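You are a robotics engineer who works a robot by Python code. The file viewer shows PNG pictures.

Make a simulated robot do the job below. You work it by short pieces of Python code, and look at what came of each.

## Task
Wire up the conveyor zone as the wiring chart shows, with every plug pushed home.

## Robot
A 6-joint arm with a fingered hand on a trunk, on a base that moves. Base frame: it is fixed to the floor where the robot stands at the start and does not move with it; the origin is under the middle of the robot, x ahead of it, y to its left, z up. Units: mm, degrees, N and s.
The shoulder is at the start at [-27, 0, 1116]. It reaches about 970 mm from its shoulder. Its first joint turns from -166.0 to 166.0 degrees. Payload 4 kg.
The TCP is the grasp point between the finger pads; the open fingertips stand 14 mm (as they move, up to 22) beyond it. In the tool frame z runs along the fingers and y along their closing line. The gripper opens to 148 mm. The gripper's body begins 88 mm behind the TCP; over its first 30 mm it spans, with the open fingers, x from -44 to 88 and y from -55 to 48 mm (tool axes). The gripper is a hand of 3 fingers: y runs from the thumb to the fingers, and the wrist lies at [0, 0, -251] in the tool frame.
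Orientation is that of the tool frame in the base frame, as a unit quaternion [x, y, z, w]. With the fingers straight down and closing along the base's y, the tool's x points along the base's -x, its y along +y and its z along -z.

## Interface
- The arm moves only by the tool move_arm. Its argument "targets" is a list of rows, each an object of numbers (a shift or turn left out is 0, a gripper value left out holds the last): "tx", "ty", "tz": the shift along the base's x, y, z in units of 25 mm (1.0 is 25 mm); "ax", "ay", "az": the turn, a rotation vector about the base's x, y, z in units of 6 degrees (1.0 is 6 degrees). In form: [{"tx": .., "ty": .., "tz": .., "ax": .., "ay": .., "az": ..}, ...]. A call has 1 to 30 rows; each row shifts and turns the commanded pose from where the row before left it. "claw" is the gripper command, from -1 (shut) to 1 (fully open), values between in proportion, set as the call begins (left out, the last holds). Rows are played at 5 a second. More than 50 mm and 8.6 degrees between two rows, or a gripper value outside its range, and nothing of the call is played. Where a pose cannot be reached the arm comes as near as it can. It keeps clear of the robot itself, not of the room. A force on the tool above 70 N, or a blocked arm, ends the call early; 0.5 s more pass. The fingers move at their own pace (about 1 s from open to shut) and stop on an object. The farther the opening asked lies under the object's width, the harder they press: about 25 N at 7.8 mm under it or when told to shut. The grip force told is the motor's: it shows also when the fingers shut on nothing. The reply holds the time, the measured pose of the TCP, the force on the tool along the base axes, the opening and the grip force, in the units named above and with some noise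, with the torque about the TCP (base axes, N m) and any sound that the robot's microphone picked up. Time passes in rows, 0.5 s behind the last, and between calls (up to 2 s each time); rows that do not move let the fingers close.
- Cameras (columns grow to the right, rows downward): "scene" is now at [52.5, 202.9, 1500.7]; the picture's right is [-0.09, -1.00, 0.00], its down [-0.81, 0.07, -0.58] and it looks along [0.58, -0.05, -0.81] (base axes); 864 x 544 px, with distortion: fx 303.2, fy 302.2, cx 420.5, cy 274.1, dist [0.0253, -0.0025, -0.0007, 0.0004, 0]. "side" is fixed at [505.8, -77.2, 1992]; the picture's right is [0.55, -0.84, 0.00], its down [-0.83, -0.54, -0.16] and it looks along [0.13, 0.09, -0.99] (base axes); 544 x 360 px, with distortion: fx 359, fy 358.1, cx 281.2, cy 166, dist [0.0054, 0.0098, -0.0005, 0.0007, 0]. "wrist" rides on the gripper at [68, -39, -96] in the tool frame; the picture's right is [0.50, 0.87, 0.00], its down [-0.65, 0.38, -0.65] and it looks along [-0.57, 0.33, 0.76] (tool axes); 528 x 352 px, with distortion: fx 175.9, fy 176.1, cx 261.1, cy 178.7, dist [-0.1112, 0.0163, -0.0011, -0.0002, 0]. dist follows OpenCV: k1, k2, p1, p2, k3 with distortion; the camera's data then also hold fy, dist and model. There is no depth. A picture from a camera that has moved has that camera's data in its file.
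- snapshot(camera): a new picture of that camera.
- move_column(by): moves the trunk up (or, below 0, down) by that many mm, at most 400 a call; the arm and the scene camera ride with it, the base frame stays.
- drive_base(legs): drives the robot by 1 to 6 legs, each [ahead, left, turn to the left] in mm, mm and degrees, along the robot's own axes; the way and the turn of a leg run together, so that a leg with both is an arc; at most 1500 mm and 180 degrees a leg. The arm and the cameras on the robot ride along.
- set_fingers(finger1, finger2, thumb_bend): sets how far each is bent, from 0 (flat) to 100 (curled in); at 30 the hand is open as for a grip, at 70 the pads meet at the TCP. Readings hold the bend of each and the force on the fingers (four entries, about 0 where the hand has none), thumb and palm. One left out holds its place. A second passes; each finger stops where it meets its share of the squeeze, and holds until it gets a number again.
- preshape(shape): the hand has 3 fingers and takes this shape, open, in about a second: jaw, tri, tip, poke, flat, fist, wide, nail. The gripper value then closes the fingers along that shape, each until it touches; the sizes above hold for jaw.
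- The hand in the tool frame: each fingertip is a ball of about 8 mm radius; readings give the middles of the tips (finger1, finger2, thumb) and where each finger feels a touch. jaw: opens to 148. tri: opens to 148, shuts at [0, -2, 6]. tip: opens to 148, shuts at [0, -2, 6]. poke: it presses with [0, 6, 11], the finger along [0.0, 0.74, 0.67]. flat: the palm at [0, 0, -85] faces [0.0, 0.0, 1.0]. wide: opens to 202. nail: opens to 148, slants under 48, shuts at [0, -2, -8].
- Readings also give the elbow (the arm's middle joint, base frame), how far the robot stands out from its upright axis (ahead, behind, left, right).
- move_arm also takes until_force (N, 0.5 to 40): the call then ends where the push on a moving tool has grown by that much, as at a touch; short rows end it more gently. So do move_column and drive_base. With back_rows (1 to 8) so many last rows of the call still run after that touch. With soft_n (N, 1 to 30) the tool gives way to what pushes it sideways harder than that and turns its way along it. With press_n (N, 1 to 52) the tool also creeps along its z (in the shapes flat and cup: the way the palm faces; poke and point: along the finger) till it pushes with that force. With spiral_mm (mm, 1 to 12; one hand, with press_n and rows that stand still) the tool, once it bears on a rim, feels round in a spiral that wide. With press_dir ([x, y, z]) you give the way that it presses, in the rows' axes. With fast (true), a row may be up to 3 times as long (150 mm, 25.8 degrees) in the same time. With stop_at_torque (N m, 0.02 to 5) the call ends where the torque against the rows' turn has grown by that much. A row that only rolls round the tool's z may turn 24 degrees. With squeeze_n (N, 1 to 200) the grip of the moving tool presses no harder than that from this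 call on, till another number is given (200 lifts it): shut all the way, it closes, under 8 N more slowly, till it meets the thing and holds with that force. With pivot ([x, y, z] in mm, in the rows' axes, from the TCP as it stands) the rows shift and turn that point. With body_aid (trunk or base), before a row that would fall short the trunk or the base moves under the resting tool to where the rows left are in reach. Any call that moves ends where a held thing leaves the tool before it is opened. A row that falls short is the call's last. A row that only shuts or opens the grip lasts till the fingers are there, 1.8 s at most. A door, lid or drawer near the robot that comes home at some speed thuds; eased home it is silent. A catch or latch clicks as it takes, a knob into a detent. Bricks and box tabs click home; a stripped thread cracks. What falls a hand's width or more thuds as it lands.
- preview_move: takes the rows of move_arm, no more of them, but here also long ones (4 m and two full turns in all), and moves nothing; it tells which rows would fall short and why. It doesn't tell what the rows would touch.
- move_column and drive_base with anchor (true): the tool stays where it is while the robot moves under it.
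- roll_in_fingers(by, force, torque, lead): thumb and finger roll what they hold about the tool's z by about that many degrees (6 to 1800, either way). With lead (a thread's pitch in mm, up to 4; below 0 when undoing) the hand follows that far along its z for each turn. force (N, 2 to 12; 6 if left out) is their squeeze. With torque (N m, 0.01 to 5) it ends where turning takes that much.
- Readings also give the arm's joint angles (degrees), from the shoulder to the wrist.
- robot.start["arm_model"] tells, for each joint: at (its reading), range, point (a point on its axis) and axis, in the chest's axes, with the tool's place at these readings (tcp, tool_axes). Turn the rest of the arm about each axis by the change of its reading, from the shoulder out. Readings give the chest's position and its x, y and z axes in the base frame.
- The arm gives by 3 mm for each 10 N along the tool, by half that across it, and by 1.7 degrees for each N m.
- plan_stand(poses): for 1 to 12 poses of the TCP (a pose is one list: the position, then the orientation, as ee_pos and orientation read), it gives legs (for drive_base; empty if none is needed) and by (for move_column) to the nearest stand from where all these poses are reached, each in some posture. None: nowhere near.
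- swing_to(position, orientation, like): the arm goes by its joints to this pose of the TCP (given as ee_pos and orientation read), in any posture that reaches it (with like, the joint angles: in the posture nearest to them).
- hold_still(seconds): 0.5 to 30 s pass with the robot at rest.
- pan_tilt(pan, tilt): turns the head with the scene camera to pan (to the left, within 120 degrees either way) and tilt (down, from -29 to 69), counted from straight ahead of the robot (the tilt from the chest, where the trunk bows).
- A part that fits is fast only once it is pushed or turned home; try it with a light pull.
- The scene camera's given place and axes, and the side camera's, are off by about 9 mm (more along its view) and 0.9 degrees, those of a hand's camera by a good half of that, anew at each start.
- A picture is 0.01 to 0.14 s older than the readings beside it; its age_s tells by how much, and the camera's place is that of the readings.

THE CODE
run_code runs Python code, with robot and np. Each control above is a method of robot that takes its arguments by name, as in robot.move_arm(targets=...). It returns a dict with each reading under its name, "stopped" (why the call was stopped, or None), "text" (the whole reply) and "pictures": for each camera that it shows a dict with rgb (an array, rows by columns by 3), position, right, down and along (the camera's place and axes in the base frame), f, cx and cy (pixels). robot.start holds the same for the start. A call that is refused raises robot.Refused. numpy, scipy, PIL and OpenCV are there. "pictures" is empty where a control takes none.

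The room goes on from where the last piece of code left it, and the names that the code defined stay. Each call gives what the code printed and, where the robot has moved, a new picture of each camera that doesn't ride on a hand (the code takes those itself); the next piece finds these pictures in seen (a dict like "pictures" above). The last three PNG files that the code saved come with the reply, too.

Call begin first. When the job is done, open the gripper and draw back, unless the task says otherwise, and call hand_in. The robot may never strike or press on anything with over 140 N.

Request:
begin()

```text
The code runs in /workdir/runs/start0.
time_s: 0.0
ee_pos: [265.6, -320.2, 1212.2]
orientation: [0.0, 1.0, 0.0, 0.0]
contact_force: [-0.5, 0.1, -0.2]
torque: [0.01, 0.0, -0.05]
gripper_width: 148.1
gripper_force: 0.0
shape: jaw
bend: [30.0, 30.0, 30.0]
finger forces: [0.0, 0.0, 0.0, 0.0, 0.0, 0.1]
fingertips: [[71.2, 40.4, 6.2], [-70.5, 41.2, 5.9], [-0.2, -81.5, 5.1]]
joint angles: [53.1, 2.3, 0.0, 91.8, 6.6, 81.1, -143.8]
elbow: [59.3, -42.3, 1479.3]
trunk travel left (down, up): [-267.0, 50.0]
robot x, y, heading: [3.6, 0.5, -0.0]
stands out: [348.0, 284.0, 341.0, 411.0]
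chest position: [-57.0, 0.1, 1121.0]
chest axes: [[0.9901, 0.0, -0.1405], [0.0, 1.0, 0.0], [0.1405, 0.0, 0.9901]]
head pan, tilt: [-5.0, 54.5]
at 0 s; pictures: scene, side
```

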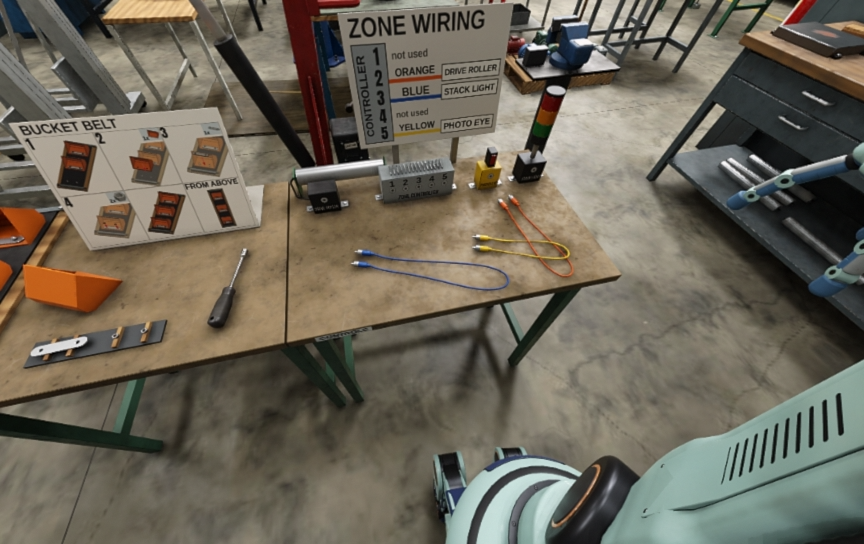

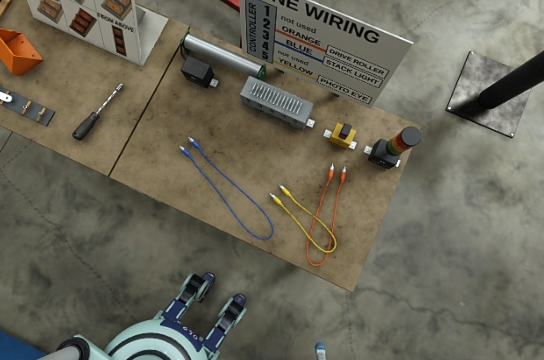

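```python
import numpy as np, cv2
from PIL import Image
print(robot.start.keys())
for k,v in robot.start.items():
    if k not in('pictures','text'): print(k,v)
for c,p in robot.start['pictures'].items():
    print(c,{k:v for k,v in p.items() if k!='rgb'})
def crop(p,x0,y0,x1,y1,s,name):
    im=Image.fromarray(p['rgb'][y0:y1,x0:x1]).resize(((x1-x0)*s,(y1-y0)*s),Image.BICUBIC); im.save(name)
P=robot.start['pictures']
crop(P['scene'],280,120,630,310,4,'a.png')
crop(P['side'],160,20,440,290,4,'b.png')
```

```text
dict_keys(['stopped', 'text', 'time_s', 'ee_pos', 'orientation', 'contact_force', 'torque', 'gripper_width', 'gripper_force', 'shape', 'bend', 'finger forces', 'fingertips', 'joint angles', 'elbow', 'trunk travel left (down, up)', 'robot x, y, heading', 'stands out', 'chest position', 'chest axes', 'head pan, tilt', 'pictures', 'arm_model'])
stopped None
time_s 0.0
ee_pos [265.6, -320.2, 1212.2]
orientation [0.0, 1.0, 0.0, 0.0]
contact_force [-0.5, 0.1, -0.2]
torque [0.01, 0.0, -0.05]
gripper_width 148.1
gripper_force 0.0
shape jaw
bend [30.0, 30.0, 30.0]
finger forces [0.0, 0.0, 0.0, 0.0, 0.0, 0.1]
fingertips [[71.2, 40.4, 6.2], [-70.5, 41.2, 5.9], [-0.2, -81.5, 5.1]]
joint angles [53.1, 2.3, 0.0, 91.8, 6.6, 81.1, -143.8]
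elbow [59.3, -42.3, 1479.3]
trunk travel left (down, up) [-267.0, 50.0]
robot x, y, heading [3.6, 0.5, -0.0]
stands out [348.0, 284.0, 341.0, 411.0]
chest position [-57.0, 0.1, 1121.0]
chest axes [[0.9901, 0.0, -0.1405], [0.0, 1.0, 0.0], [0.1405, 0.0, 0.9901]]
head pan, tilt [-5.0, 54.5]
arm_model {'at': [53.08, 2.28, 0.0, 91.79, 6.55, 81.09, -143.83], 'range': [[-164.0, 164.0], [-84.0, 118.0], [0.0, 0.0], [2.0, 147.0], [-164.0, 164.0], [-115.0, 115.0], [-172.0, 172.0]], 'point': [[30.0, 0.0, -167.5], [30.0, 0.0, 0.0], [32.7, -3.6, 112.2], [61.8, -42.3, 372.6], [129.7, -132.6, 402.6], [270.5, -320.0, 385.9], [280.4, -320.0, 316.6]], 'axis': [[0.0, 0.0, -1.0], [0.7994, 0.6008, 0.0], [0.0, 0.0, 0.0], [0.7994, 0.6008, 0.0], [0.5992, -0.7974, -0.0711], [0.7991, 0.5904, 0.1138], [0.1411, 0.0, -0.99]], 'slides': [False, False, False, False, False, False, False], 'tcp': [305.9, -320.1, 137.8], 'tool_axes': [[-0.99, -0.0002, -0.1411], [-0.0001, 1.0, -0.0001], [0.1411, 0.0, -0.99]]}
scene {'position': array([  52.5,  202.9, 1500.7]), 'right': array([-0.0877, -0.9961,  0.    ]), 'down': array([-0.8112,  0.0714, -0.5804]), 'along': array([ 0.5782, -0.0509, -0.8143]), 'f': 303.2, 'cx': 420.5, 'cy': 274.1, 'fy': 302.2, 'dist': array([ 0.0253, -0.0025, -0.0007,  0.0004,  0.    ]), 'model': 'radial', 'age_s': 0.028}
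wrist {'position': array([ 198.2, -359.4, 1310.8]), 'right': array([-4.987e-01,  8.667e-01, -1.000e-04]), 'down': array([0.6558, 0.3774, 0.654 ]), 'along': array([ 0.5668,  0.3261, -0.7566]), 'f': 175.9, 'cx': 261.1, 'cy': 178.7, 'fy': 176.1, 'dist': array([-0.1112,  0.0163, -0.0011, -0.0002,  0.    ]), 'model': 'radial', 'age_s': 0.048}
side {'position': array([ 505.8,  -77.2, 1992. ]), 'right': array([ 0.5494, -0.8356,  0.    ]), 'down': array([-0.8251, -0.5425, -0.1575]), 'along': array([ 0.1316,  0.0866, -0.9875]), 'f': 359.0, 'cx': 281.2, 'cy': 166.0, 'fy': 358.1, 'dist': array([ 0.0054,  0.0098, -0.0005,  0.0007,  0.    ]), 'model': 'radial', 'age_s': 0.073}
at 0 s; pictures: a.png, b.png
```

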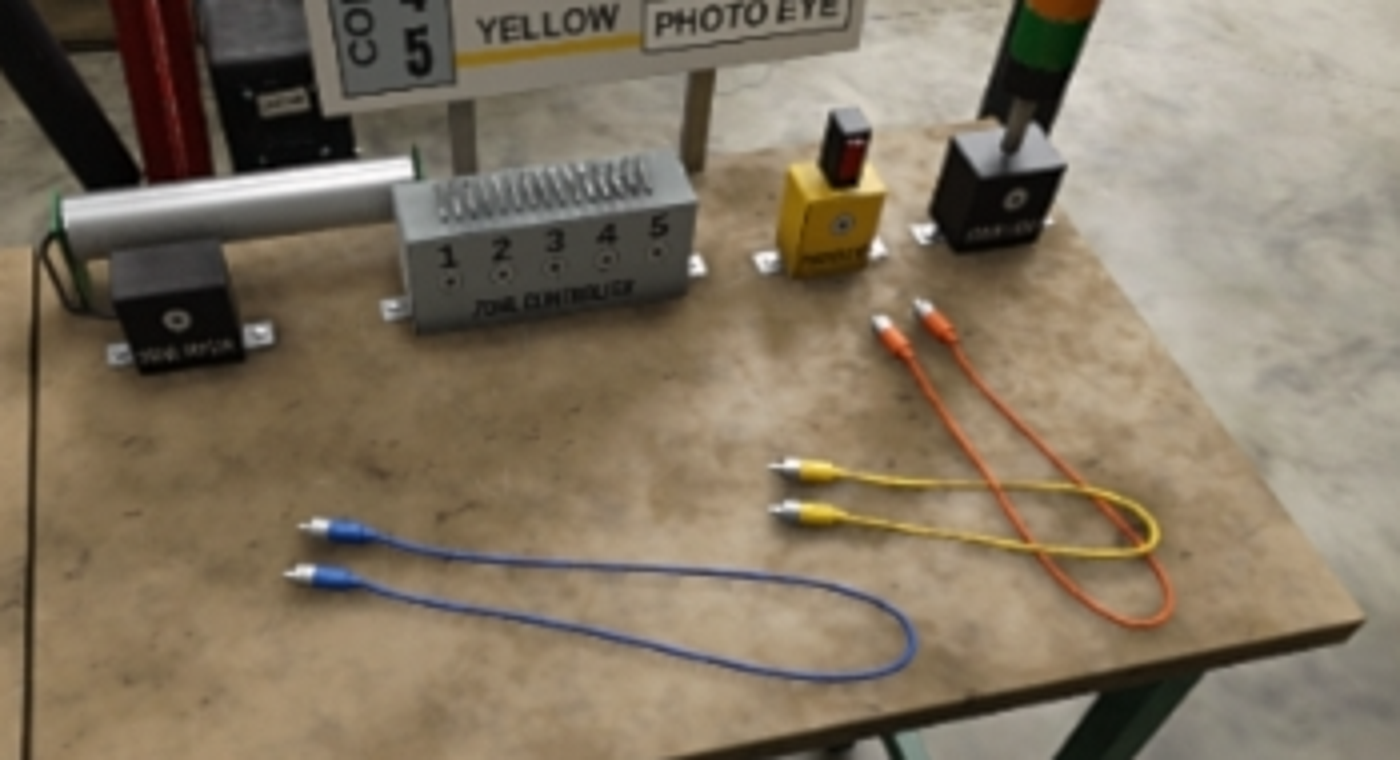

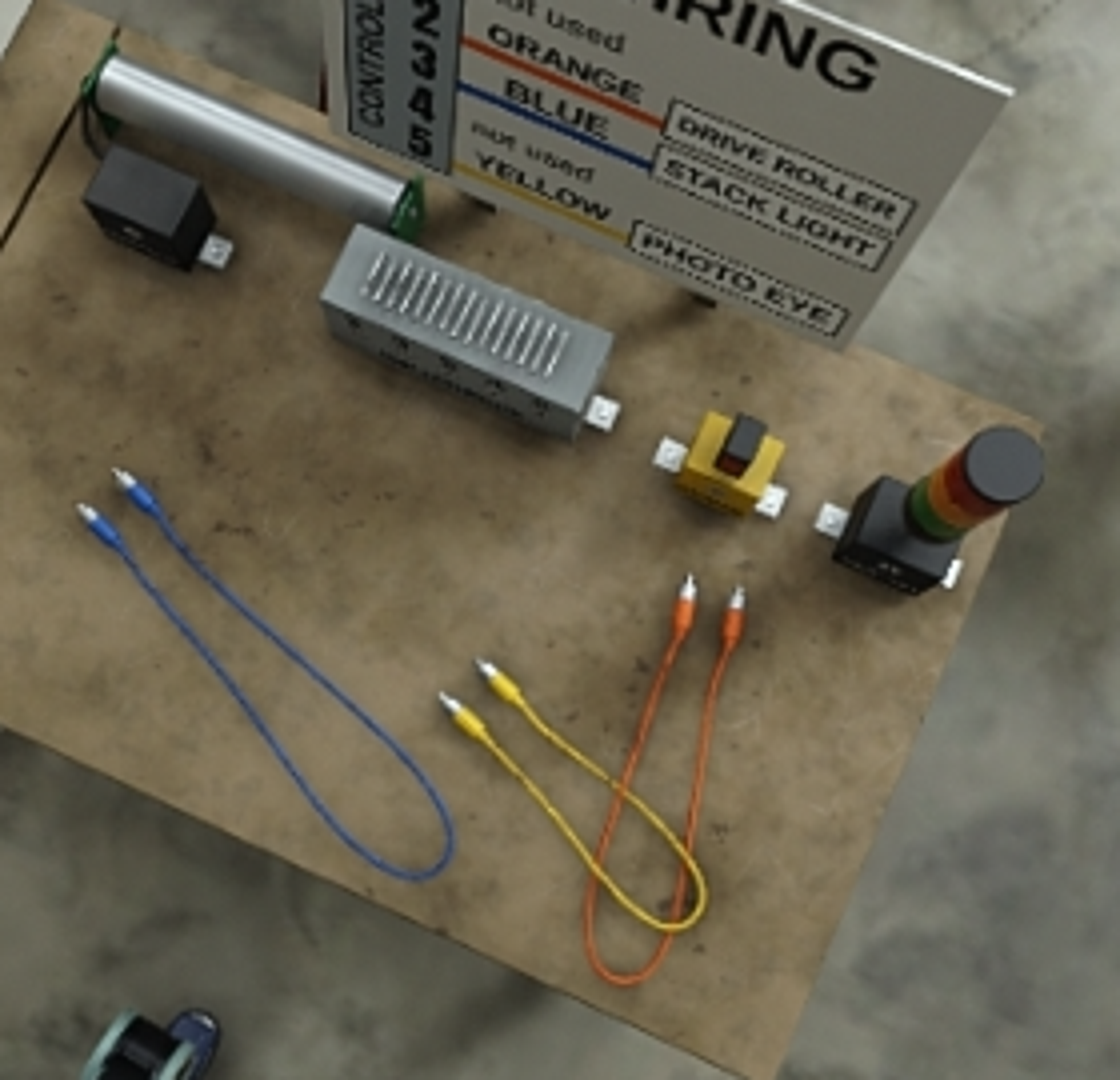

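```python
from scipy.spatial.transform import Rotation as Rot
def Kd(p):
    return np.array([[p['f'],0,p['cx']],[0,p.get('fy',p['f']),p['cy']],[0,0,1.]]), np.array(p.get('dist',np.zeros(5)),float)
def Rc(p):
    M=np.array([p['right'],p['down'],p['along']],float).T
    U,_,V=np.linalg.svd(M); return U@V
def ray(p,uv):
    K,d=Kd(p)
    n=cv2.undistortPointsIter(np.array([[uv]],float),K,d,None,None,(3,100,1e-9))[0,0]
    v=Rc(p)@np.array([n[0],n[1],1]); return np.array(p['position'],float),v/np.linalg.norm(v)
def proj(p,X):
    K,d=Kd(p); X=np.atleast_2d(np.array(X,float))
    Xc=(X-p['position'])@Rc(p)
    return cv2.projectPoints(Xc,np.zeros(3),np.zeros(3),K,d)[0][:,0]
def tri(*obs):
    A=np.zeros((3,3));b=np.zeros(3);rs=[]
    for p,uv in obs:
        o,v=ray(p,uv);M=np.eye(3)-np.outer(v,v);A+=M;b+=M@o;rs.append((o,M))
    X=np.linalg.solve(A,b)
    return X,[round(float(np.linalg.norm(M@(X-o))),1) for o,M in rs]
def onz(p,uv,z):
    o,v=ray(p,uv); return o+v*(z-o[2])/v[2]
np.set_printoptions(precision=1,suppress=True)
A=lambda x,y:(280+(x+.5)/4-.5,120+(y+.5)/4-.5)
B=lambda x,y:(160+(x+.5)/4-.5,20+(y+.5)/4-.5)
pts={'blue1 tip':((300,527),(113,468)),'blue1 back':((375,536),(160,515)),'blue2 tip':((285,574),(78,505)),'blue2 back':((360,581),(122,549)),
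'yel1 tip':((770,467),(477,660)),'yel1 back':((842,473),(522,703)),'yel2 tip':((768,510),(440,693)),'yel2 back':((845,516),(486,738)),
'or1 tip':((873,315),(690,573)),'or1 back':((908,357),(680,640)),'or2 tip':((916,299),(740,586)),'or2 back':((954,342),(729,650)),
'corner':((1364,620),(780,1078)),'s1':((451,281),(352,322)),'s5':((657,252),(541,405)),'eye':((842,224),(718,492)),'stack':((1015,199),(889,569)),'roller':((177,320),(133,234)),
'ctl tl':((409,233),(321,297)),'ctl tr':((697,198),(583,412)),'tab':((697,266),(603,412))}
for k,(a,b) in pts.items(): print(k,*tri((P['scene'],A(*a)),(P['side'],B(*b))))
Image.fromarray(P['wrist']['rgb']).resize((1056,704)).save('w.png')
```

```text
blue1 tip [570.8 323.2 890.2] [6.4, 6.4]
blue1 back [561.1 273.3 886.5] [8.3, 8.3]
blue2 tip [531.6 329.8 891. ] [7.6, 7.6]
blue2 back [522.5 281.9 889.5] [8.7, 8.7]
yel1 tip [605.    2.6 878.5] [9.3, 9.3]
yel1 back [596.3 -45.6 877.3] [8.9, 8.9]
yel2 tip [567.4  11.7 878. ] [8.5, 8.5]
yel2 back [557.9 -38.  877.9] [7.9, 7.9]
or1 tip [ 753.5 -101.9  878.7] [6.7, 6.7]
or1 back [ 706.2 -120.8  876.6] [10.0, 10.0]
or2 tip [ 766.5 -139.2  880.1] [7.7, 7.7]
or2 back [ 720.1 -158.2  876.1] [8.7, 8.7]
corner [ 467.1 -369.3  843.3] [7.8, 7.8]
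s1 [764.3 219.3 926.8] [2.6, 2.6]
s5 [791.7  63.5 919.7] [4.5, 4.5]
eye [810.  -83.9 919.8] [8.1, 8.1]
stack [ 831.1 -224.5  917.5] [7.6, 7.6]
roller [728.8 404.9 932.9] [7.0, 7.0]
ctl tl [757.6 240.9 972.8] [6.6, 6.6]
ctl tr [794.9  33.  960.7] [8.4, 8.4]
tab [825.4  24.3 877.6] [4.7, 4.7]
at 0 s; pictures: w.png
```

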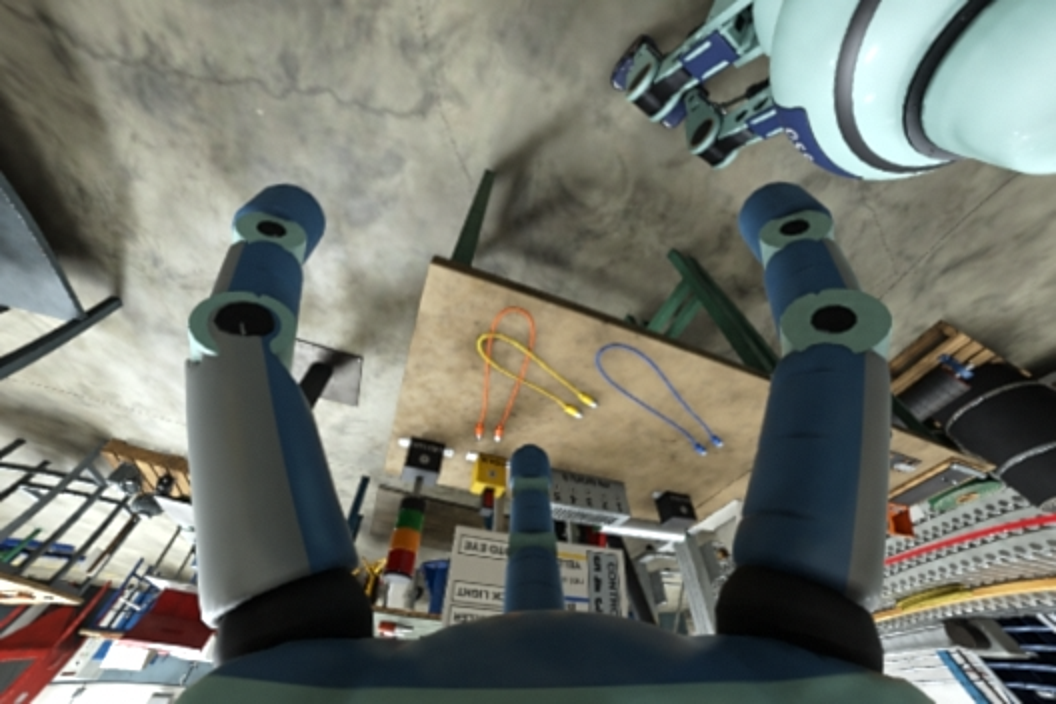

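```python
import time
S={'r':robot.start}
def upd(r):
    if 'ee_pos' in r: S['r']=r
    return r
def pose():
    r=S['r']; return np.array(r['ee_pos'],float),Rot.from_quat(r['orientation'])
CMD={'p':np.array(robot.start['ee_pos'],float),'R':Rot.from_quat(robot.start['orientation'])}
def rows_to(p0,R0,p1,R1,step=40,astep=8,nmin=1):
    d=np.array(p1,float)-p0; rv=np.degrees((R1*R0.inv()).as_rotvec())
    n=max(nmin,int(np.ceil(np.linalg.norm(d)/step)),int(np.ceil(np.linalg.norm(rv)/astep)))
    return [dict(tx=d[0]/n/25,ty=d[1]/n/25,tz=d[2]/n/25,ax=rv[0]/n/6,ay=rv[1]/n/6,az=rv[2]/n/6) for _ in range(n)]
def brief(r,full=False):
    print('t',r.get('time_s'),'pos',r['ee_pos'],'q',r['orientation'],'F',r['contact_force'],'T',r['torque'],'w',r['gripper_width'],'gf',r['gripper_force'],'stop',r['stopped'])
    if full: print('   bend',r['bend'],'ff',r['finger forces'],'tips',r['fingertips'],'J',r['joint angles'])
def goto(p1,R1=None,step=40,astep=8,quiet=False,**kw):
    p0,R0=pose()
    if R1 is None:R1=R0
    rows=rows_to(p0,R0,p1,R1,step,astep)
    for i in range(0,len(rows),30):
        r=upd(robot.move_arm(targets=rows[i:i+30],**kw))
        if r['stopped']:break
    if not quiet: brief(r)
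    return r
p0,R0=pose()
print(robot.preview_move(targets=rows_to(p0,R0,[420,100,1200],R0))['text'])
r=goto([420,100,1200]); print(r['text'])
```

```text
every row is in reach
fingertips at the last pose, as now bent (base frame): [[349.0, 141.0, 1196.0], [491.0, 141.0, 1196.0], [420.0, 18.0, 1196.0]]
t 2.9 pos [417.9, 100.5, 1202.3] q [-0.001, 1.0, -0.001, 0.0] F [0.1, 0.3, 0.0] T [0.01, 0.0, -0.04] w 148.1 gf 0.0 stop None
time_s: 2.9
ee_pos: [417.9, 100.5, 1202.3]
orientation: [-0.001, 1.0, -0.001, 0.0]
contact_force: [0.1, 0.3, 0.0]
torque: [0.01, 0.0, -0.04]
gripper_width: 148.1
gripper_force: 0.0
shape: jaw
bend: [30.0, 30.0, 30.0]
finger forces: [0.1, 0.1, 0.0, 0.1, 0.1, 0.1]
fingertips: [[71.2, 40.4, 6.2], [-70.5, 41.2, 5.9], [-0.2, -81.5, 5.1]]
joint angles: [-14.5, 3.5, 0.0, 88.9, -2.2, 80.0, -75.2]
elbow: [80.4, 16.3, 1476.0]
joints allow a turn about the tool's z of: [240.0, -90.0]
trunk travel left (down, up): [-267.0, 50.0]
robot x, y, heading: [3.6, 0.5, -0.0]
stands out: [502.0, 284.0, 341.0, 260.0]
chest position: [-57.0, 0.1, 1121.0]
chest axes: [[0.9901, 0.0, -0.1405], [0.0, 1.0, 0.0], [0.1405, 0.0, 0.9901]]
head pan, tilt: [-5.0, 54.5]
at 3 s; pictures: scene, side
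```

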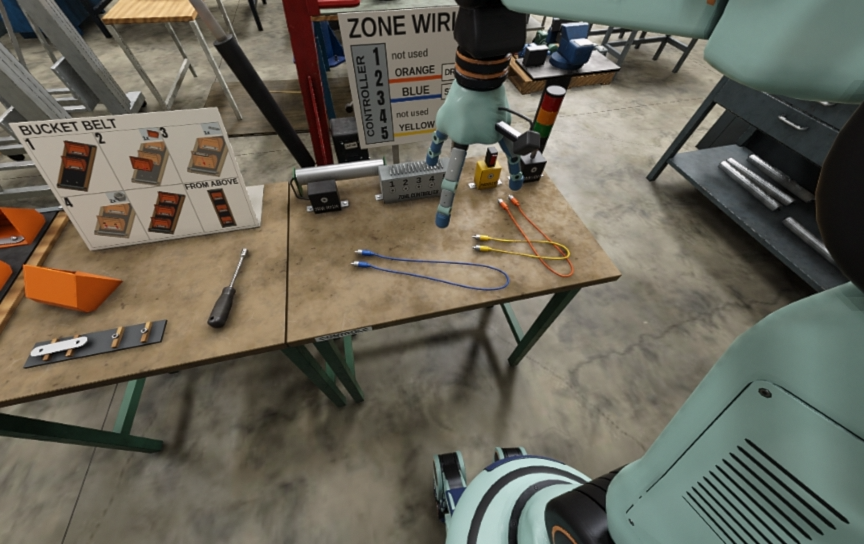

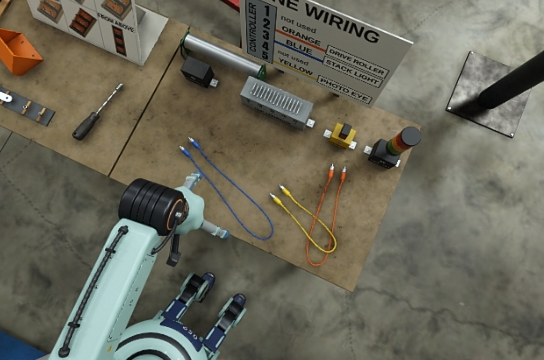

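```python
def still(n=1,**kw): return upd(robot.move_arm(targets=[dict(tx=0)]*n,**kw))
ims=[]
for sh in ['jaw','tip','nail']:
    r=upd(robot.preshape(shape=sh))
    for c in [1,0,-0.4,-0.6,-0.7,-0.84,-1]:
        r=still(3,claw=c)
        print(sh,c,r['gripper_width'],r['bend'],r['fingertips'],r['gripper_force'])
        if c==-0.7:
            s=robot.snapshot(camera='scene')['pictures']['scene']; w=robot.snapshot(camera='wrist')['pictures']['wrist']
            ims.append(np.hstack([cv2.resize(s['rgb'][70:246,400:576],(352,352),interpolation=cv2.INTER_CUBIC),w['rgb']]))
print(r['pictures'].keys())
Image.fromarray(np.vstack(ims)).save('a.png')
```

```text
jaw 1 148.1 [30.0, 30.0, 30.0] [[71.2, 40.4, 6.2], [-70.5, 41.2, 5.9], [-0.2, -81.5, 5.1]] 0.2
jaw 0 73.4 [50.0, 50.0, 50.0] [[39.3, 22.6, 6.2], [-38.4, 21.9, 6.4], [0.0, -44.9, 5.7]] 0.1
jaw -0.4 44.8 [58.0, 58.0, 58.0] [[25.9, 14.9, 6.1], [-26.2, 14.5, 5.8], [-0.4, -30.4, 6.1]] 0.1
jaw -0.6 28.9 [62.0, 62.0, 62.0] [[19.2, 10.8, 6.4], [-18.8, 10.7, 5.5], [0.5, -22.7, 6.1]] 0.1
jaw -0.7 22.0 [65.0, 64.0, 64.0] [[16.2, 8.5, 6.0], [-16.1, 8.3, 5.5], [0.0, -18.9, 5.9]] 0.1
jaw -0.84 10.2 [67.0, 67.0, 67.0] [[12.2, 6.7, 5.4], [-12.5, 6.9, 5.9], [0.1, -13.3, 5.5]] 0.1
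jaw -1 0.1 [71.0, 71.0, 70.0] [[5.4, 2.5, 6.2], [-5.6, 2.8, 6.2], [-0.4, -6.4, 6.2]] 25.4
tip 1 147.8 [30.0, 30.0, 30.0] [[70.4, 41.9, 6.2], [-70.6, 40.1, 5.8], [-0.8, -82.4, 5.4]] 0.1
tip 0 74.0 [50.0, 50.0, 50.0] [[38.7, 22.3, 5.9], [-38.8, 21.9, 5.4], [-0.2, -45.1, 5.8]] 0.1
tip -0.4 43.5 [58.0, 59.0, 58.0] [[25.9, 15.1, 5.8], [-25.9, 15.0, 6.0], [-0.5, -29.8, 5.8]] 0.1
tip -0.6 29.6 [62.0, 62.0, 62.0] [[19.0, 11.8, 6.2], [-19.1, 11.3, 5.0], [-0.4, -22.7, 5.6]] 0.1
tip -0.7 22.5 [64.0, 65.0, 64.0] [[16.0, 8.2, 6.2], [-16.6, 9.2, 5.7], [0.3, -18.4, 6.9]] 0.1
tip -0.84 11.1 [67.0, 67.0, 67.0] [[12.4, 6.7, 6.3], [-12.1, 6.3, 6.2], [1.0, -14.3, 5.8]] 0.0
tip -1 0.0 [71.0, 71.0, 70.0] [[4.8, 2.7, 5.1], [-5.5, 3.6, 6.2], [0.5, -5.0, 5.9]] 25.1
nail 1 147.4 [30.0, 30.0, 30.0] [[71.3, 40.4, 5.3], [-70.8, 41.1, 5.4], [0.1, -81.9, 5.3]] 0.0
nail 0 72.7 [50.0, 50.0, 50.0] [[38.3, 22.3, 5.7], [-37.7, 21.6, 6.0], [0.8, -45.4, 5.7]] 0.0
nail -0.4 46.0 [62.0, 62.0, 51.0] [[26.4, 14.7, -8.4], [-24.9, 14.7, -7.8], [0.2, -30.0, -7.5]] 0.2
nail -0.6 29.2 [67.0, 67.0, 55.0] [[19.5, 10.9, -8.3], [-20.3, 11.1, -8.5], [-0.4, -22.8, -8.4]] 0.0
nail -0.7 21.6 [70.0, 70.0, 57.0] [[16.3, 8.8, -8.1], [-17.0, 10.0, -8.3], [-0.1, -19.4, -7.7]] 0.1
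nail -0.84 11.5 [72.0, 72.0, 60.0] [[11.2, 7.7, -8.0], [-11.0, 6.0, -8.0], [-0.4, -13.7, -8.0]] 0.0
nail -1 0.1 [75.0, 75.0, 83.0] [[5.7, 3.8, -8.5], [-5.6, 3.6, -7.8], [-0.8, -5.4, -7.9]] 24.4
dict_keys([])
at 35 s; pictures: scene, side, a.png
```

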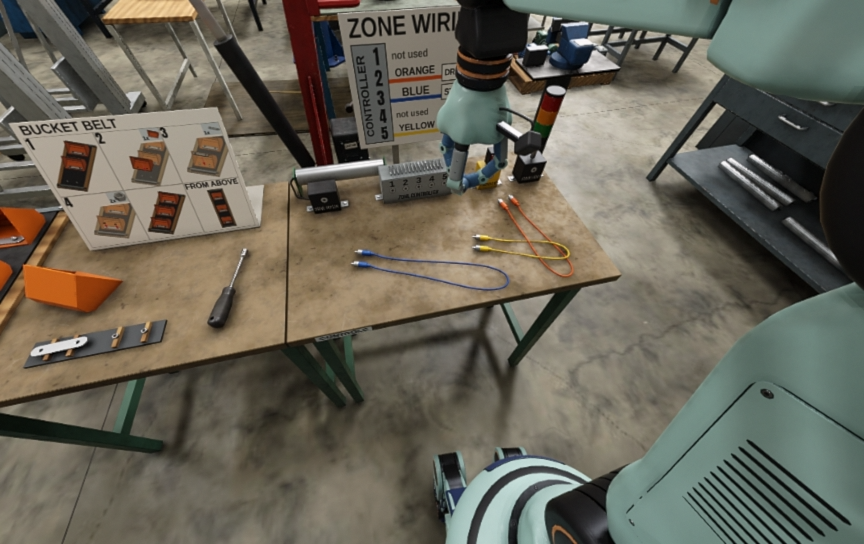

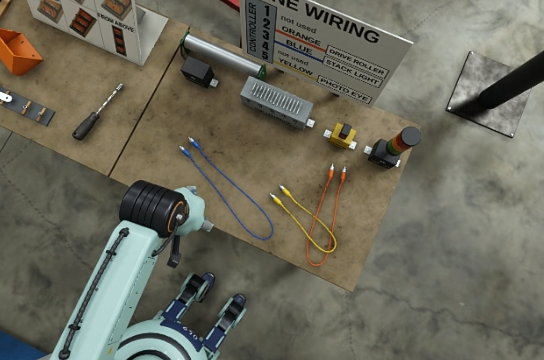

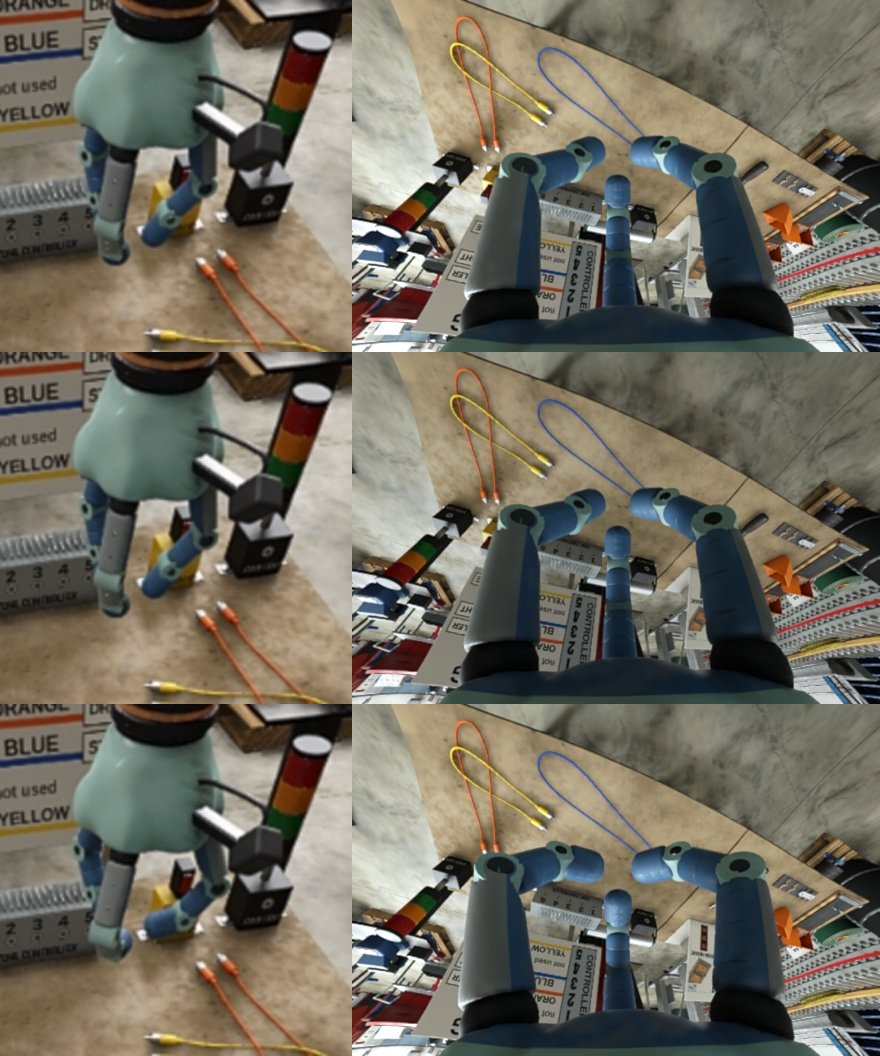

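```python
ims=[]
r=upd(robot.preshape(shape='tip'))
r=still(3,claw=-0.4)
def both():
    s=robot.snapshot(camera='scene')['pictures']['scene']; w=robot.snapshot(camera='wrist')['pictures']['wrist']
    return np.hstack([cv2.resize(s['rgb'][70:246,400:576],(352,352),interpolation=cv2.INTER_CUBIC),w['rgb']])
# turn so finger2 shows in profile
r=goto([420,100,1200],Rot.from_euler('z',-60,degrees=True)*Rot.from_quat([0,1,0,0]))
for b in [0,15,80,90,100]:
    r=upd(robot.set_fingers(finger2=b)); 
    if b in(0,80,100): r=still(3)
    print(b,r['bend'],r['fingertips'],r['gripper_width'],r['finger forces'])
    if b in(0,80,100): ims.append(both())
Image.fromarray(np.vstack(ims)).save('a.png')
```

```text
t 40.3 pos [421.5, 98.2, 1199.2] q [0.5, 0.866, -0.002, 0.001] F [0.0, 0.0, -0.9] T [0.02, 0.0, 0.02] w 44.1 gf 0.0 stop None
0 [58.0, 3.0, 58.0] [[24.3, 15.1, 5.5], [-96.5, 55.6, -11.4], [0.2, -30.1, 6.6]] 36.9 [0.0, 0.0, 0.0, 0.0, 0.1, 0.0]
15 [58.0, 15.0, 58.0] [[24.3, 15.1, 5.5], [-85.6, 50.2, -3.2], [0.2, -30.1, 6.6]] 37.3 [0.1, 0.1, 0.0, 0.0, 0.0, 0.1]
80 [58.0, 79.0, 58.0] [[24.3, 15.1, 5.5], [5.9, -3.8, -7.0], [0.2, -30.1, 6.6]] 36.9 [0.0, 0.0, 0.0, 0.0, 0.1, 0.1]
90 [58.0, 90.0, 38.0] [[24.3, 15.1, 5.5], [14.0, -9.3, -26.9], [0.2, -30.1, 6.6]] 37.3 [0.1, 0.0, 0.0, 0.0, 0.0, 0.1]
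100 [58.0, 100.0, 36.0] [[24.3, 15.1, 5.5], [18.0, -10.7, -45.1], [0.2, -30.1, 6.6]] 37.3 [0.0, 0.1, 0.0, 0.1, 0.0, 0.0]
at 48 s; pictures: scene, side, a.png
```

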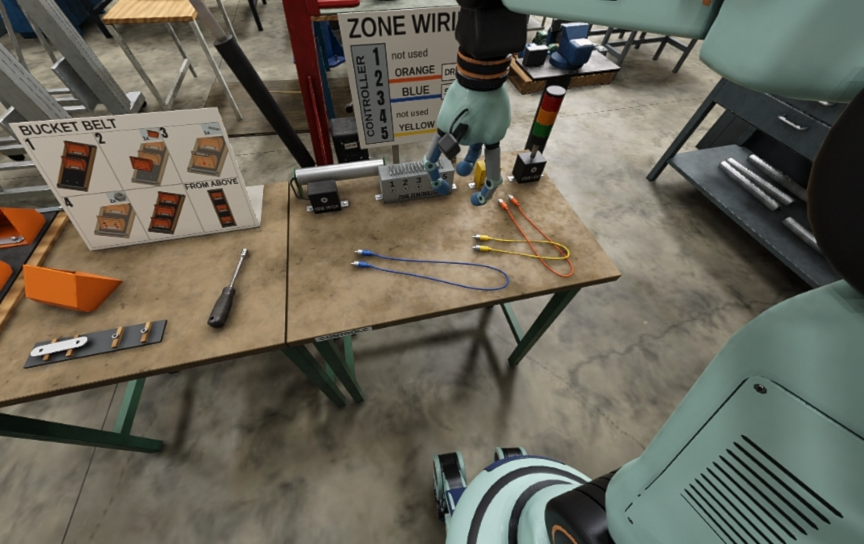

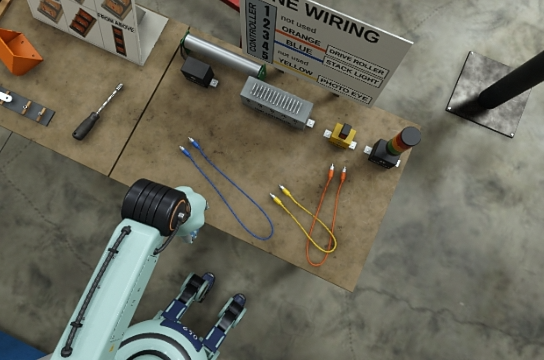

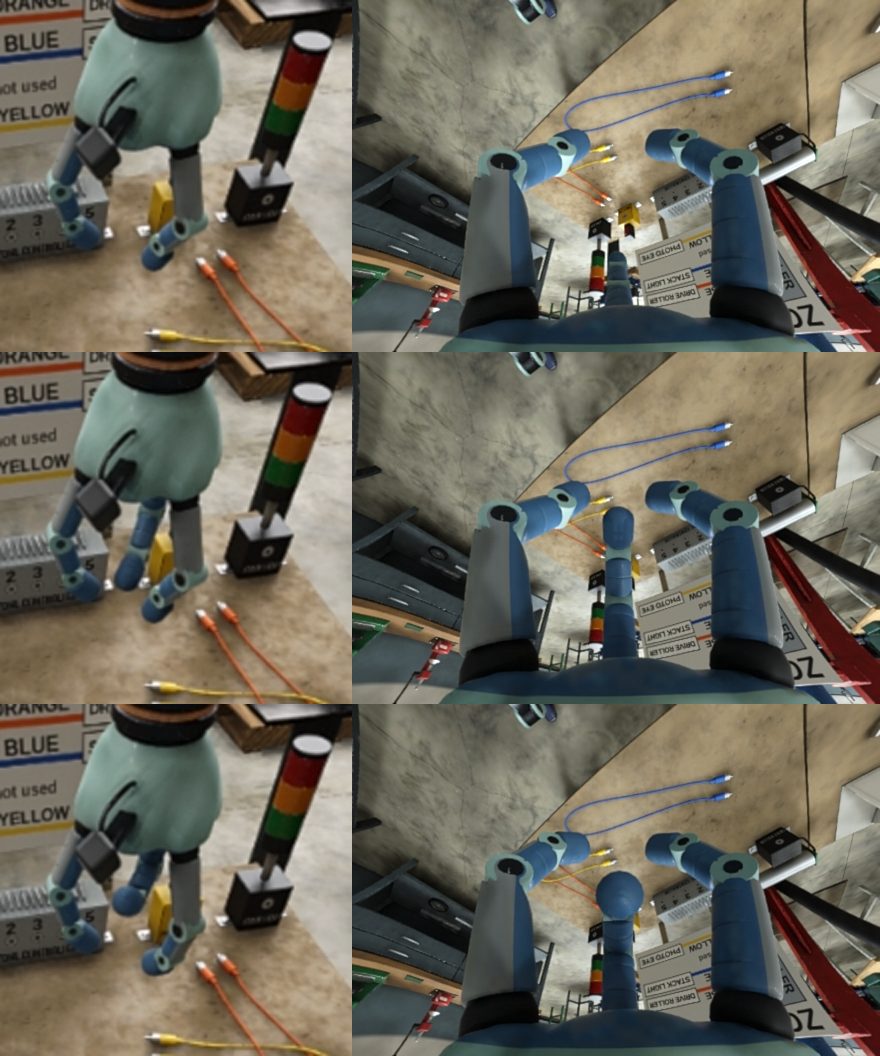

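```python
R00=Rot.from_quat([0,1,0,0])
r=goto([300,200,1230],Rot.from_euler('z',55,degrees=True)*R00)
r=upd(robot.set_fingers(finger1=66,thumb_bend=66)); brief(r,True)
s=robot.snapshot(camera='scene')['pictures']['scene']
p,R=pose()
uv=proj(s,p)[0];print(uv)
x0,y0=int(uv[0])-130,int(uv[1])-190
crop(s,x0,y0,x0+260,y0+240,4,'a.png'); sA=s;pA=(p,R,x0,y0)
```

```text
t 51.9 pos [300.6, 201.0, 1230.3] q [-0.462, 0.887, -0.001, -0.002] F [0.5, -0.8, 0.0] T [0.0, 0.0, 0.0] w 37.3 gf 0.1 stop None
t 52.8 pos [300.8, 200.8, 1230.4] q [-0.46, 0.888, 0.0, -0.002] F [-0.3, 0.4, 0.8] T [0.0, -0.01, 0.01] w 7.3 gf 0.1 stop None
   bend [66.0, 100.0, 67.0] ff [0.0, 0.0, 0.0, 0.0, 0.0, 0.0] tips [[12.7, 7.4, 6.5], [18.0, -10.7, -45.1], [-0.5, -7.6, -2.2]] J [-36.3, -6.8, 0.0, 98.0, -4.8, 82.5, -108.1]
[404.1 237. ]
at 53 s; pictures: scene, side, a.png
```

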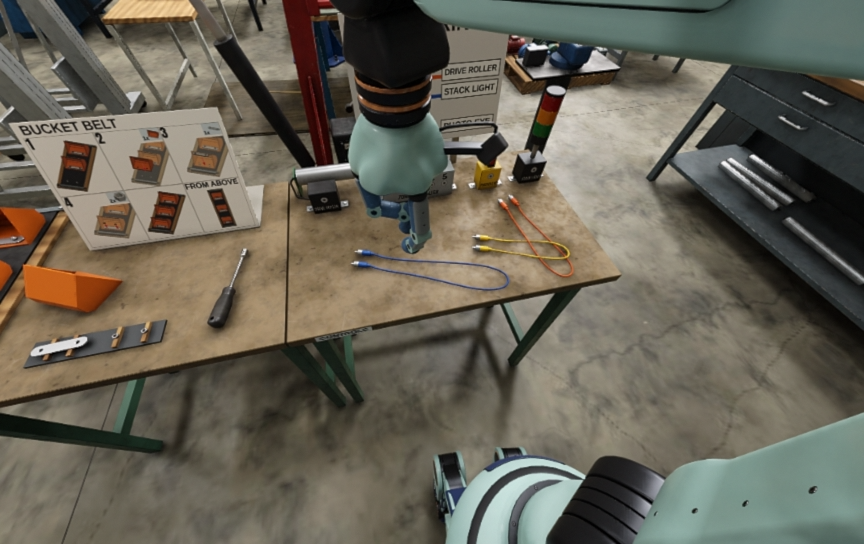

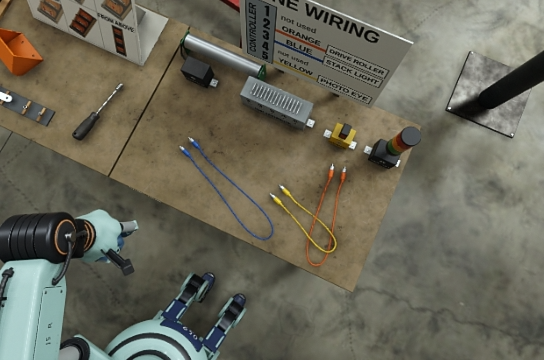

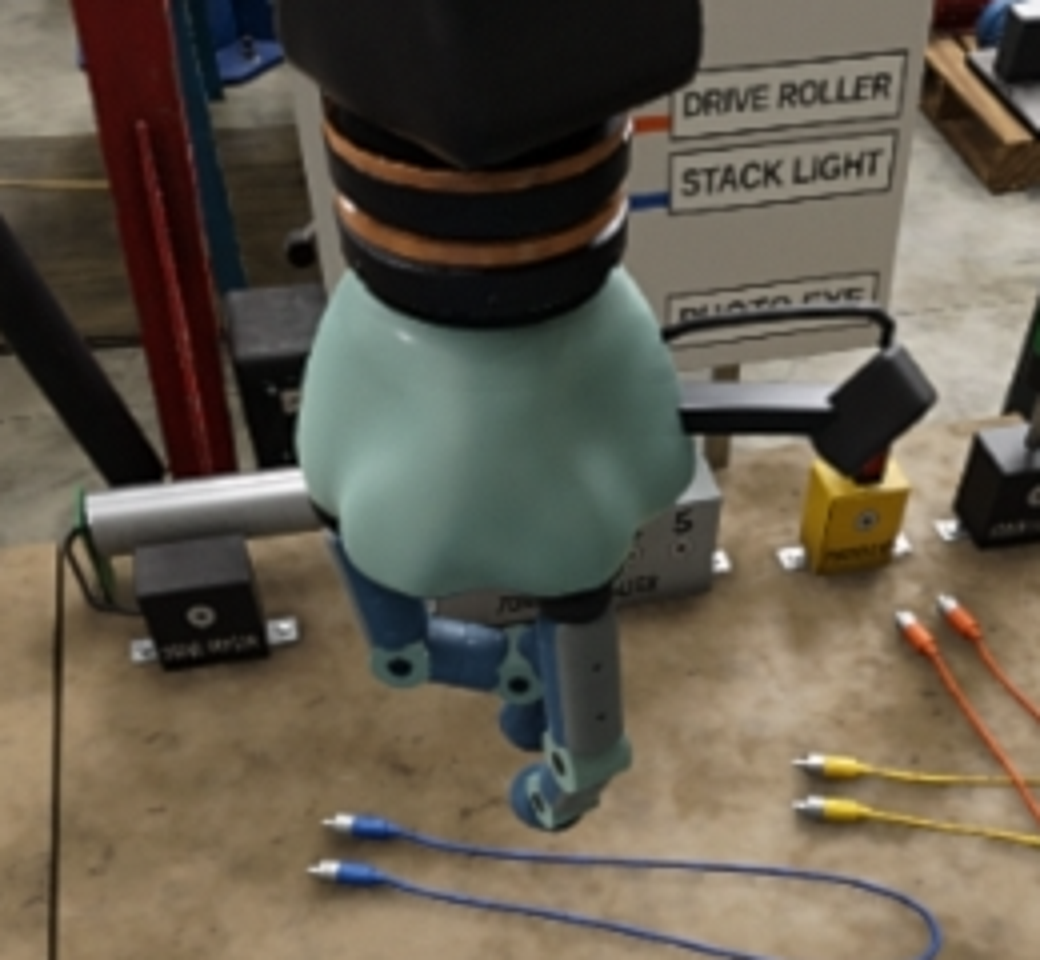

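```python
for b in [30,40,50,55,58,60,62,64,66,70,62,55]:
    r=upd(robot.set_fingers(finger1=b,thumb_bend=b)); print(b,r['bend'],r['fingertips'],r['gripper_width'],r['finger forces'])
r=upd(robot.set_fingers(finger2=30)); print(r['bend'],r['fingertips'])
for b in [50,58,62,66,70]:
    r=upd(robot.set_fingers(finger1=b,thumb_bend=b)); print(b,r['bend'],r['fingertips'],r['gripper_width'],r['finger forces'])
```

```text
30 [36.0, 100.0, 21.0] [[59.9, 35.2, 8.7], [18.0, -10.7, -45.1], [0.1, -82.8, 5.7]] 116.3 [0.1, 0.0, 0.1, 0.1, 0.0, 0.1]
40 [40.0, 100.0, 32.0] [[55.3, 32.4, 5.9], [18.0, -10.7, -45.1], [-0.2, -71.6, 6.2]] 102.7 [0.0, 0.1, 0.0, 0.0, 0.0, 0.1]
50 [50.0, 100.0, 32.0] [[38.5, 23.2, 5.6], [18.0, -10.7, -45.1], [0.1, -56.3, 8.2]] 72.6 [0.0, 0.1, 0.0, 0.0, 0.1, 0.0]
55 [55.0, 100.0, 34.0] [[32.3, 18.3, 5.8], [18.0, -10.7, -45.1], [0.1, -41.2, 7.3]] 51.4 [0.0, 0.1, 0.0, 0.0, 0.0, 0.1]
58 [57.0, 100.0, 59.0] [[27.6, 16.9, 5.9], [18.0, -10.7, -45.1], [-0.1, -23.2, 0.2]] 34.0 [0.0, 0.0, 0.1, 0.0, 0.1, 0.0]
60 [60.0, 100.0, 61.0] [[23.8, 13.1, 5.7], [18.0, -10.7, -45.1], [-1.2, -17.7, -2.7]] 24.5 [0.0, 0.0, 0.0, 0.0, 0.0, 0.0]
62 [62.0, 100.0, 63.0] [[19.8, 10.9, 6.0], [18.0, -10.7, -45.1], [0.1, -15.0, -1.5]] 18.7 [0.0, 0.0, 0.0, 0.0, 0.0, 0.0]
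64 [64.0, 100.0, 65.0] [[17.1, 8.8, 6.2], [18.0, -10.7, -45.1], [-0.4, -11.2, -1.1]] 12.9 [0.0, 0.0, 0.0, 0.0, 0.1, 0.0]
66 [66.0, 100.0, 67.0] [[12.5, 7.1, 5.5], [18.0, -10.7, -45.1], [-0.3, -7.7, -0.6]] 6.4 [0.0, 0.0, 0.0, 0.0, 0.0, 0.0]
70 [68.0, 100.0, 72.0] [[8.8, 5.5, 6.8], [18.0, -10.7, -45.1], [0.2, -2.8, -0.3]] 0.0 [0.0, 0.0, 0.0, 0.0, 0.0, 0.1]
62 [62.0, 100.0, 63.0] [[19.0, 12.0, 6.2], [18.0, -10.7, -45.1], [0.6, -15.9, 0.3]] 19.1 [0.1, 0.0, 0.1, 0.0, 0.0, 0.0]
55 [55.0, 100.0, 56.0] [[31.4, 18.2, 5.9], [18.0, -10.7, -45.1], [0.3, -26.7, -1.3]] 39.5 [0.1, 0.0, 0.0, 0.0, 0.1, 0.1]
[55.0, 75.0, 57.0] [[31.4, 18.2, 5.9], [-6.5, 4.0, -9.3], [0.6, -26.5, -2.1]]
50 [50.0, 42.0, 50.0] [[39.4, 21.7, 6.3], [-51.2, 30.1, 5.6], [0.1, -45.0, 6.0]] 62.8 [0.1, 0.0, 0.0, 0.1, 0.0, 0.0]
58 [57.0, 30.0, 57.0] [[27.8, 15.7, 5.7], [-71.4, 40.4, 5.5], [0.4, -32.4, 6.4]] 41.4 [0.0, 0.0, 0.0, 0.0, 0.0, 0.0]
62 [62.0, 30.0, 62.0] [[19.5, 11.3, 6.2], [-71.1, 41.2, 5.9], [0.2, -23.7, 6.1]] 24.7 [0.0, 0.1, 0.0, 0.0, 0.1, 0.0]
66 [66.0, 30.0, 66.0] [[13.2, 7.4, 6.4], [-71.1, 41.2, 5.9], [0.3, -16.0, 5.8]] 11.6 [0.0, 0.1, 0.1, 0.0, 0.1, 0.0]
70 [69.0, 30.0, 70.0] [[8.5, 4.5, 6.0], [-71.1, 41.2, 5.9], [0.0, -7.7, 5.8]] 0.0 [0.0, 0.1, 0.1, 0.0, 0.0, 0.1]
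at 72 s; pictures: scene, side
```

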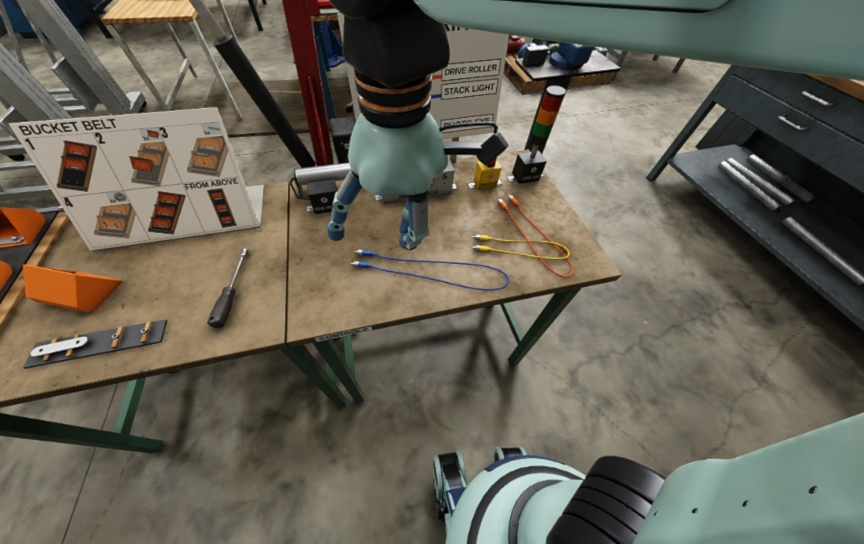

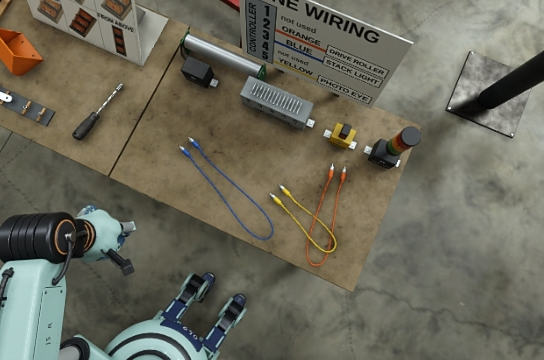

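```python
r=upd(robot.preshape(shape='tip'))
r=upd(robot.set_fingers(finger1=50,finger2=50))
for b in [80,100,100]:
    r=upd(robot.set_fingers(thumb_bend=b)); print(b,r['bend'],r['fingertips'],r['gripper_width'],r['finger forces'])
for b in [58,62,66,70,60]:
    r=upd(robot.set_fingers(finger1=b,finger2=b)); print(b,r['bend'],r['fingertips'],r['gripper_width'],r['finger forces'])
w=robot.snapshot(camera='wrist')['pictures']['wrist']; Image.fromarray(w['rgb']).resize((1056,704),Image.BICUBIC).save('w.png')
r=upd(robot.drive_base(legs=[[120,60,0]])); print(r['text'])
```

```text
80 [50.0, 50.0, 72.0] [[39.4, 23.4, 5.9], [-40.6, 23.4, 6.1], [0.1, 2.1, -2.0]] 29.7 [0.0, 0.0, 0.0, 0.0, 0.1, 0.1]
100 [50.0, 50.0, 100.0] [[39.4, 23.4, 5.9], [-40.6, 23.4, 6.1], [0.4, 27.2, -31.4]] 39.1 [0.1, 0.0, 0.0, 0.1, 0.1, 0.0]
100 [50.0, 50.0, 99.0] [[39.4, 23.4, 5.9], [-40.6, 23.4, 6.1], [0.8, 28.0, -38.2]] 44.6 [0.0, 0.1, 0.1, 0.0, 0.0, 0.0]
58 [57.0, 57.0, 100.0] [[28.6, 15.6, 6.0], [-28.3, 15.5, 6.4], [0.8, 28.0, -38.2]] 38.5 [0.0, 0.0, 0.1, 0.0, 0.0, 0.0]
62 [62.0, 62.0, 100.0] [[19.6, 11.2, 5.9], [-20.0, 11.1, 5.9], [0.8, 28.0, -38.2]] 36.5 [0.0, 0.0, 0.0, 0.0, 0.0, 0.0]
66 [66.0, 66.0, 99.0] [[14.4, 7.5, 5.8], [-12.7, 8.3, 5.7], [0.8, 28.0, -38.2]] 35.8 [0.0, 0.0, 0.0, 0.0, 0.0, 0.0]
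70 [70.0, 69.0, 100.0] [[7.1, 4.1, 6.2], [-8.1, 4.2, 6.4], [0.5, 27.5, -40.8]] 38.5 [0.0, 0.0, 0.1, 0.0, 0.0, 0.1]
60 [60.0, 60.0, 100.0] [[22.8, 13.2, 5.9], [-22.5, 12.8, 6.3], [0.5, 27.5, -40.8]] 39.1 [0.0, 0.1, 0.0, 0.0, 0.0, 0.0]
time_s: 84.9
ee_pos: [421.5, 262.4, 1229.3]
orientation: [-0.46, 0.888, 0.0, -0.002]
contact_force: [0.4, 0.0, -0.8]
torque: [0.01, 0.0, 0.01]
gripper_width: 37.2
gripper_force: 0.1
shape: fingers
bend: [60.0, 60.0, 100.0]
finger forces: [0.0, 0.0, 0.0, 0.0, 0.0, 0.0]
fingertips: [[22.8, 13.2, 5.9], [-22.5, 12.8, 6.3], [-0.1, 28.2, -37.8]]
joint angles: [-36.3, -6.8, 0.0, 98.0, -4.8, 82.5, -108.1]
elbow: [141.2, 55.7, 1489.4]
trunk travel left (down, up): [-267.0, 50.0]
robot x, y, heading: [122.0, 58.8, -0.1]
stands out: [357.0, 283.0, 341.0, 260.0]
chest position: [64.3, 61.0, 1120.1]
chest axes: [[0.99, -0.0002, -0.1411], [0.0001, 1.0, -0.0004], [0.1411, 0.0004, 0.99]]
head pan, tilt: [-5.0, 54.5]
at 85 s; pictures: scene, side, w.png
```

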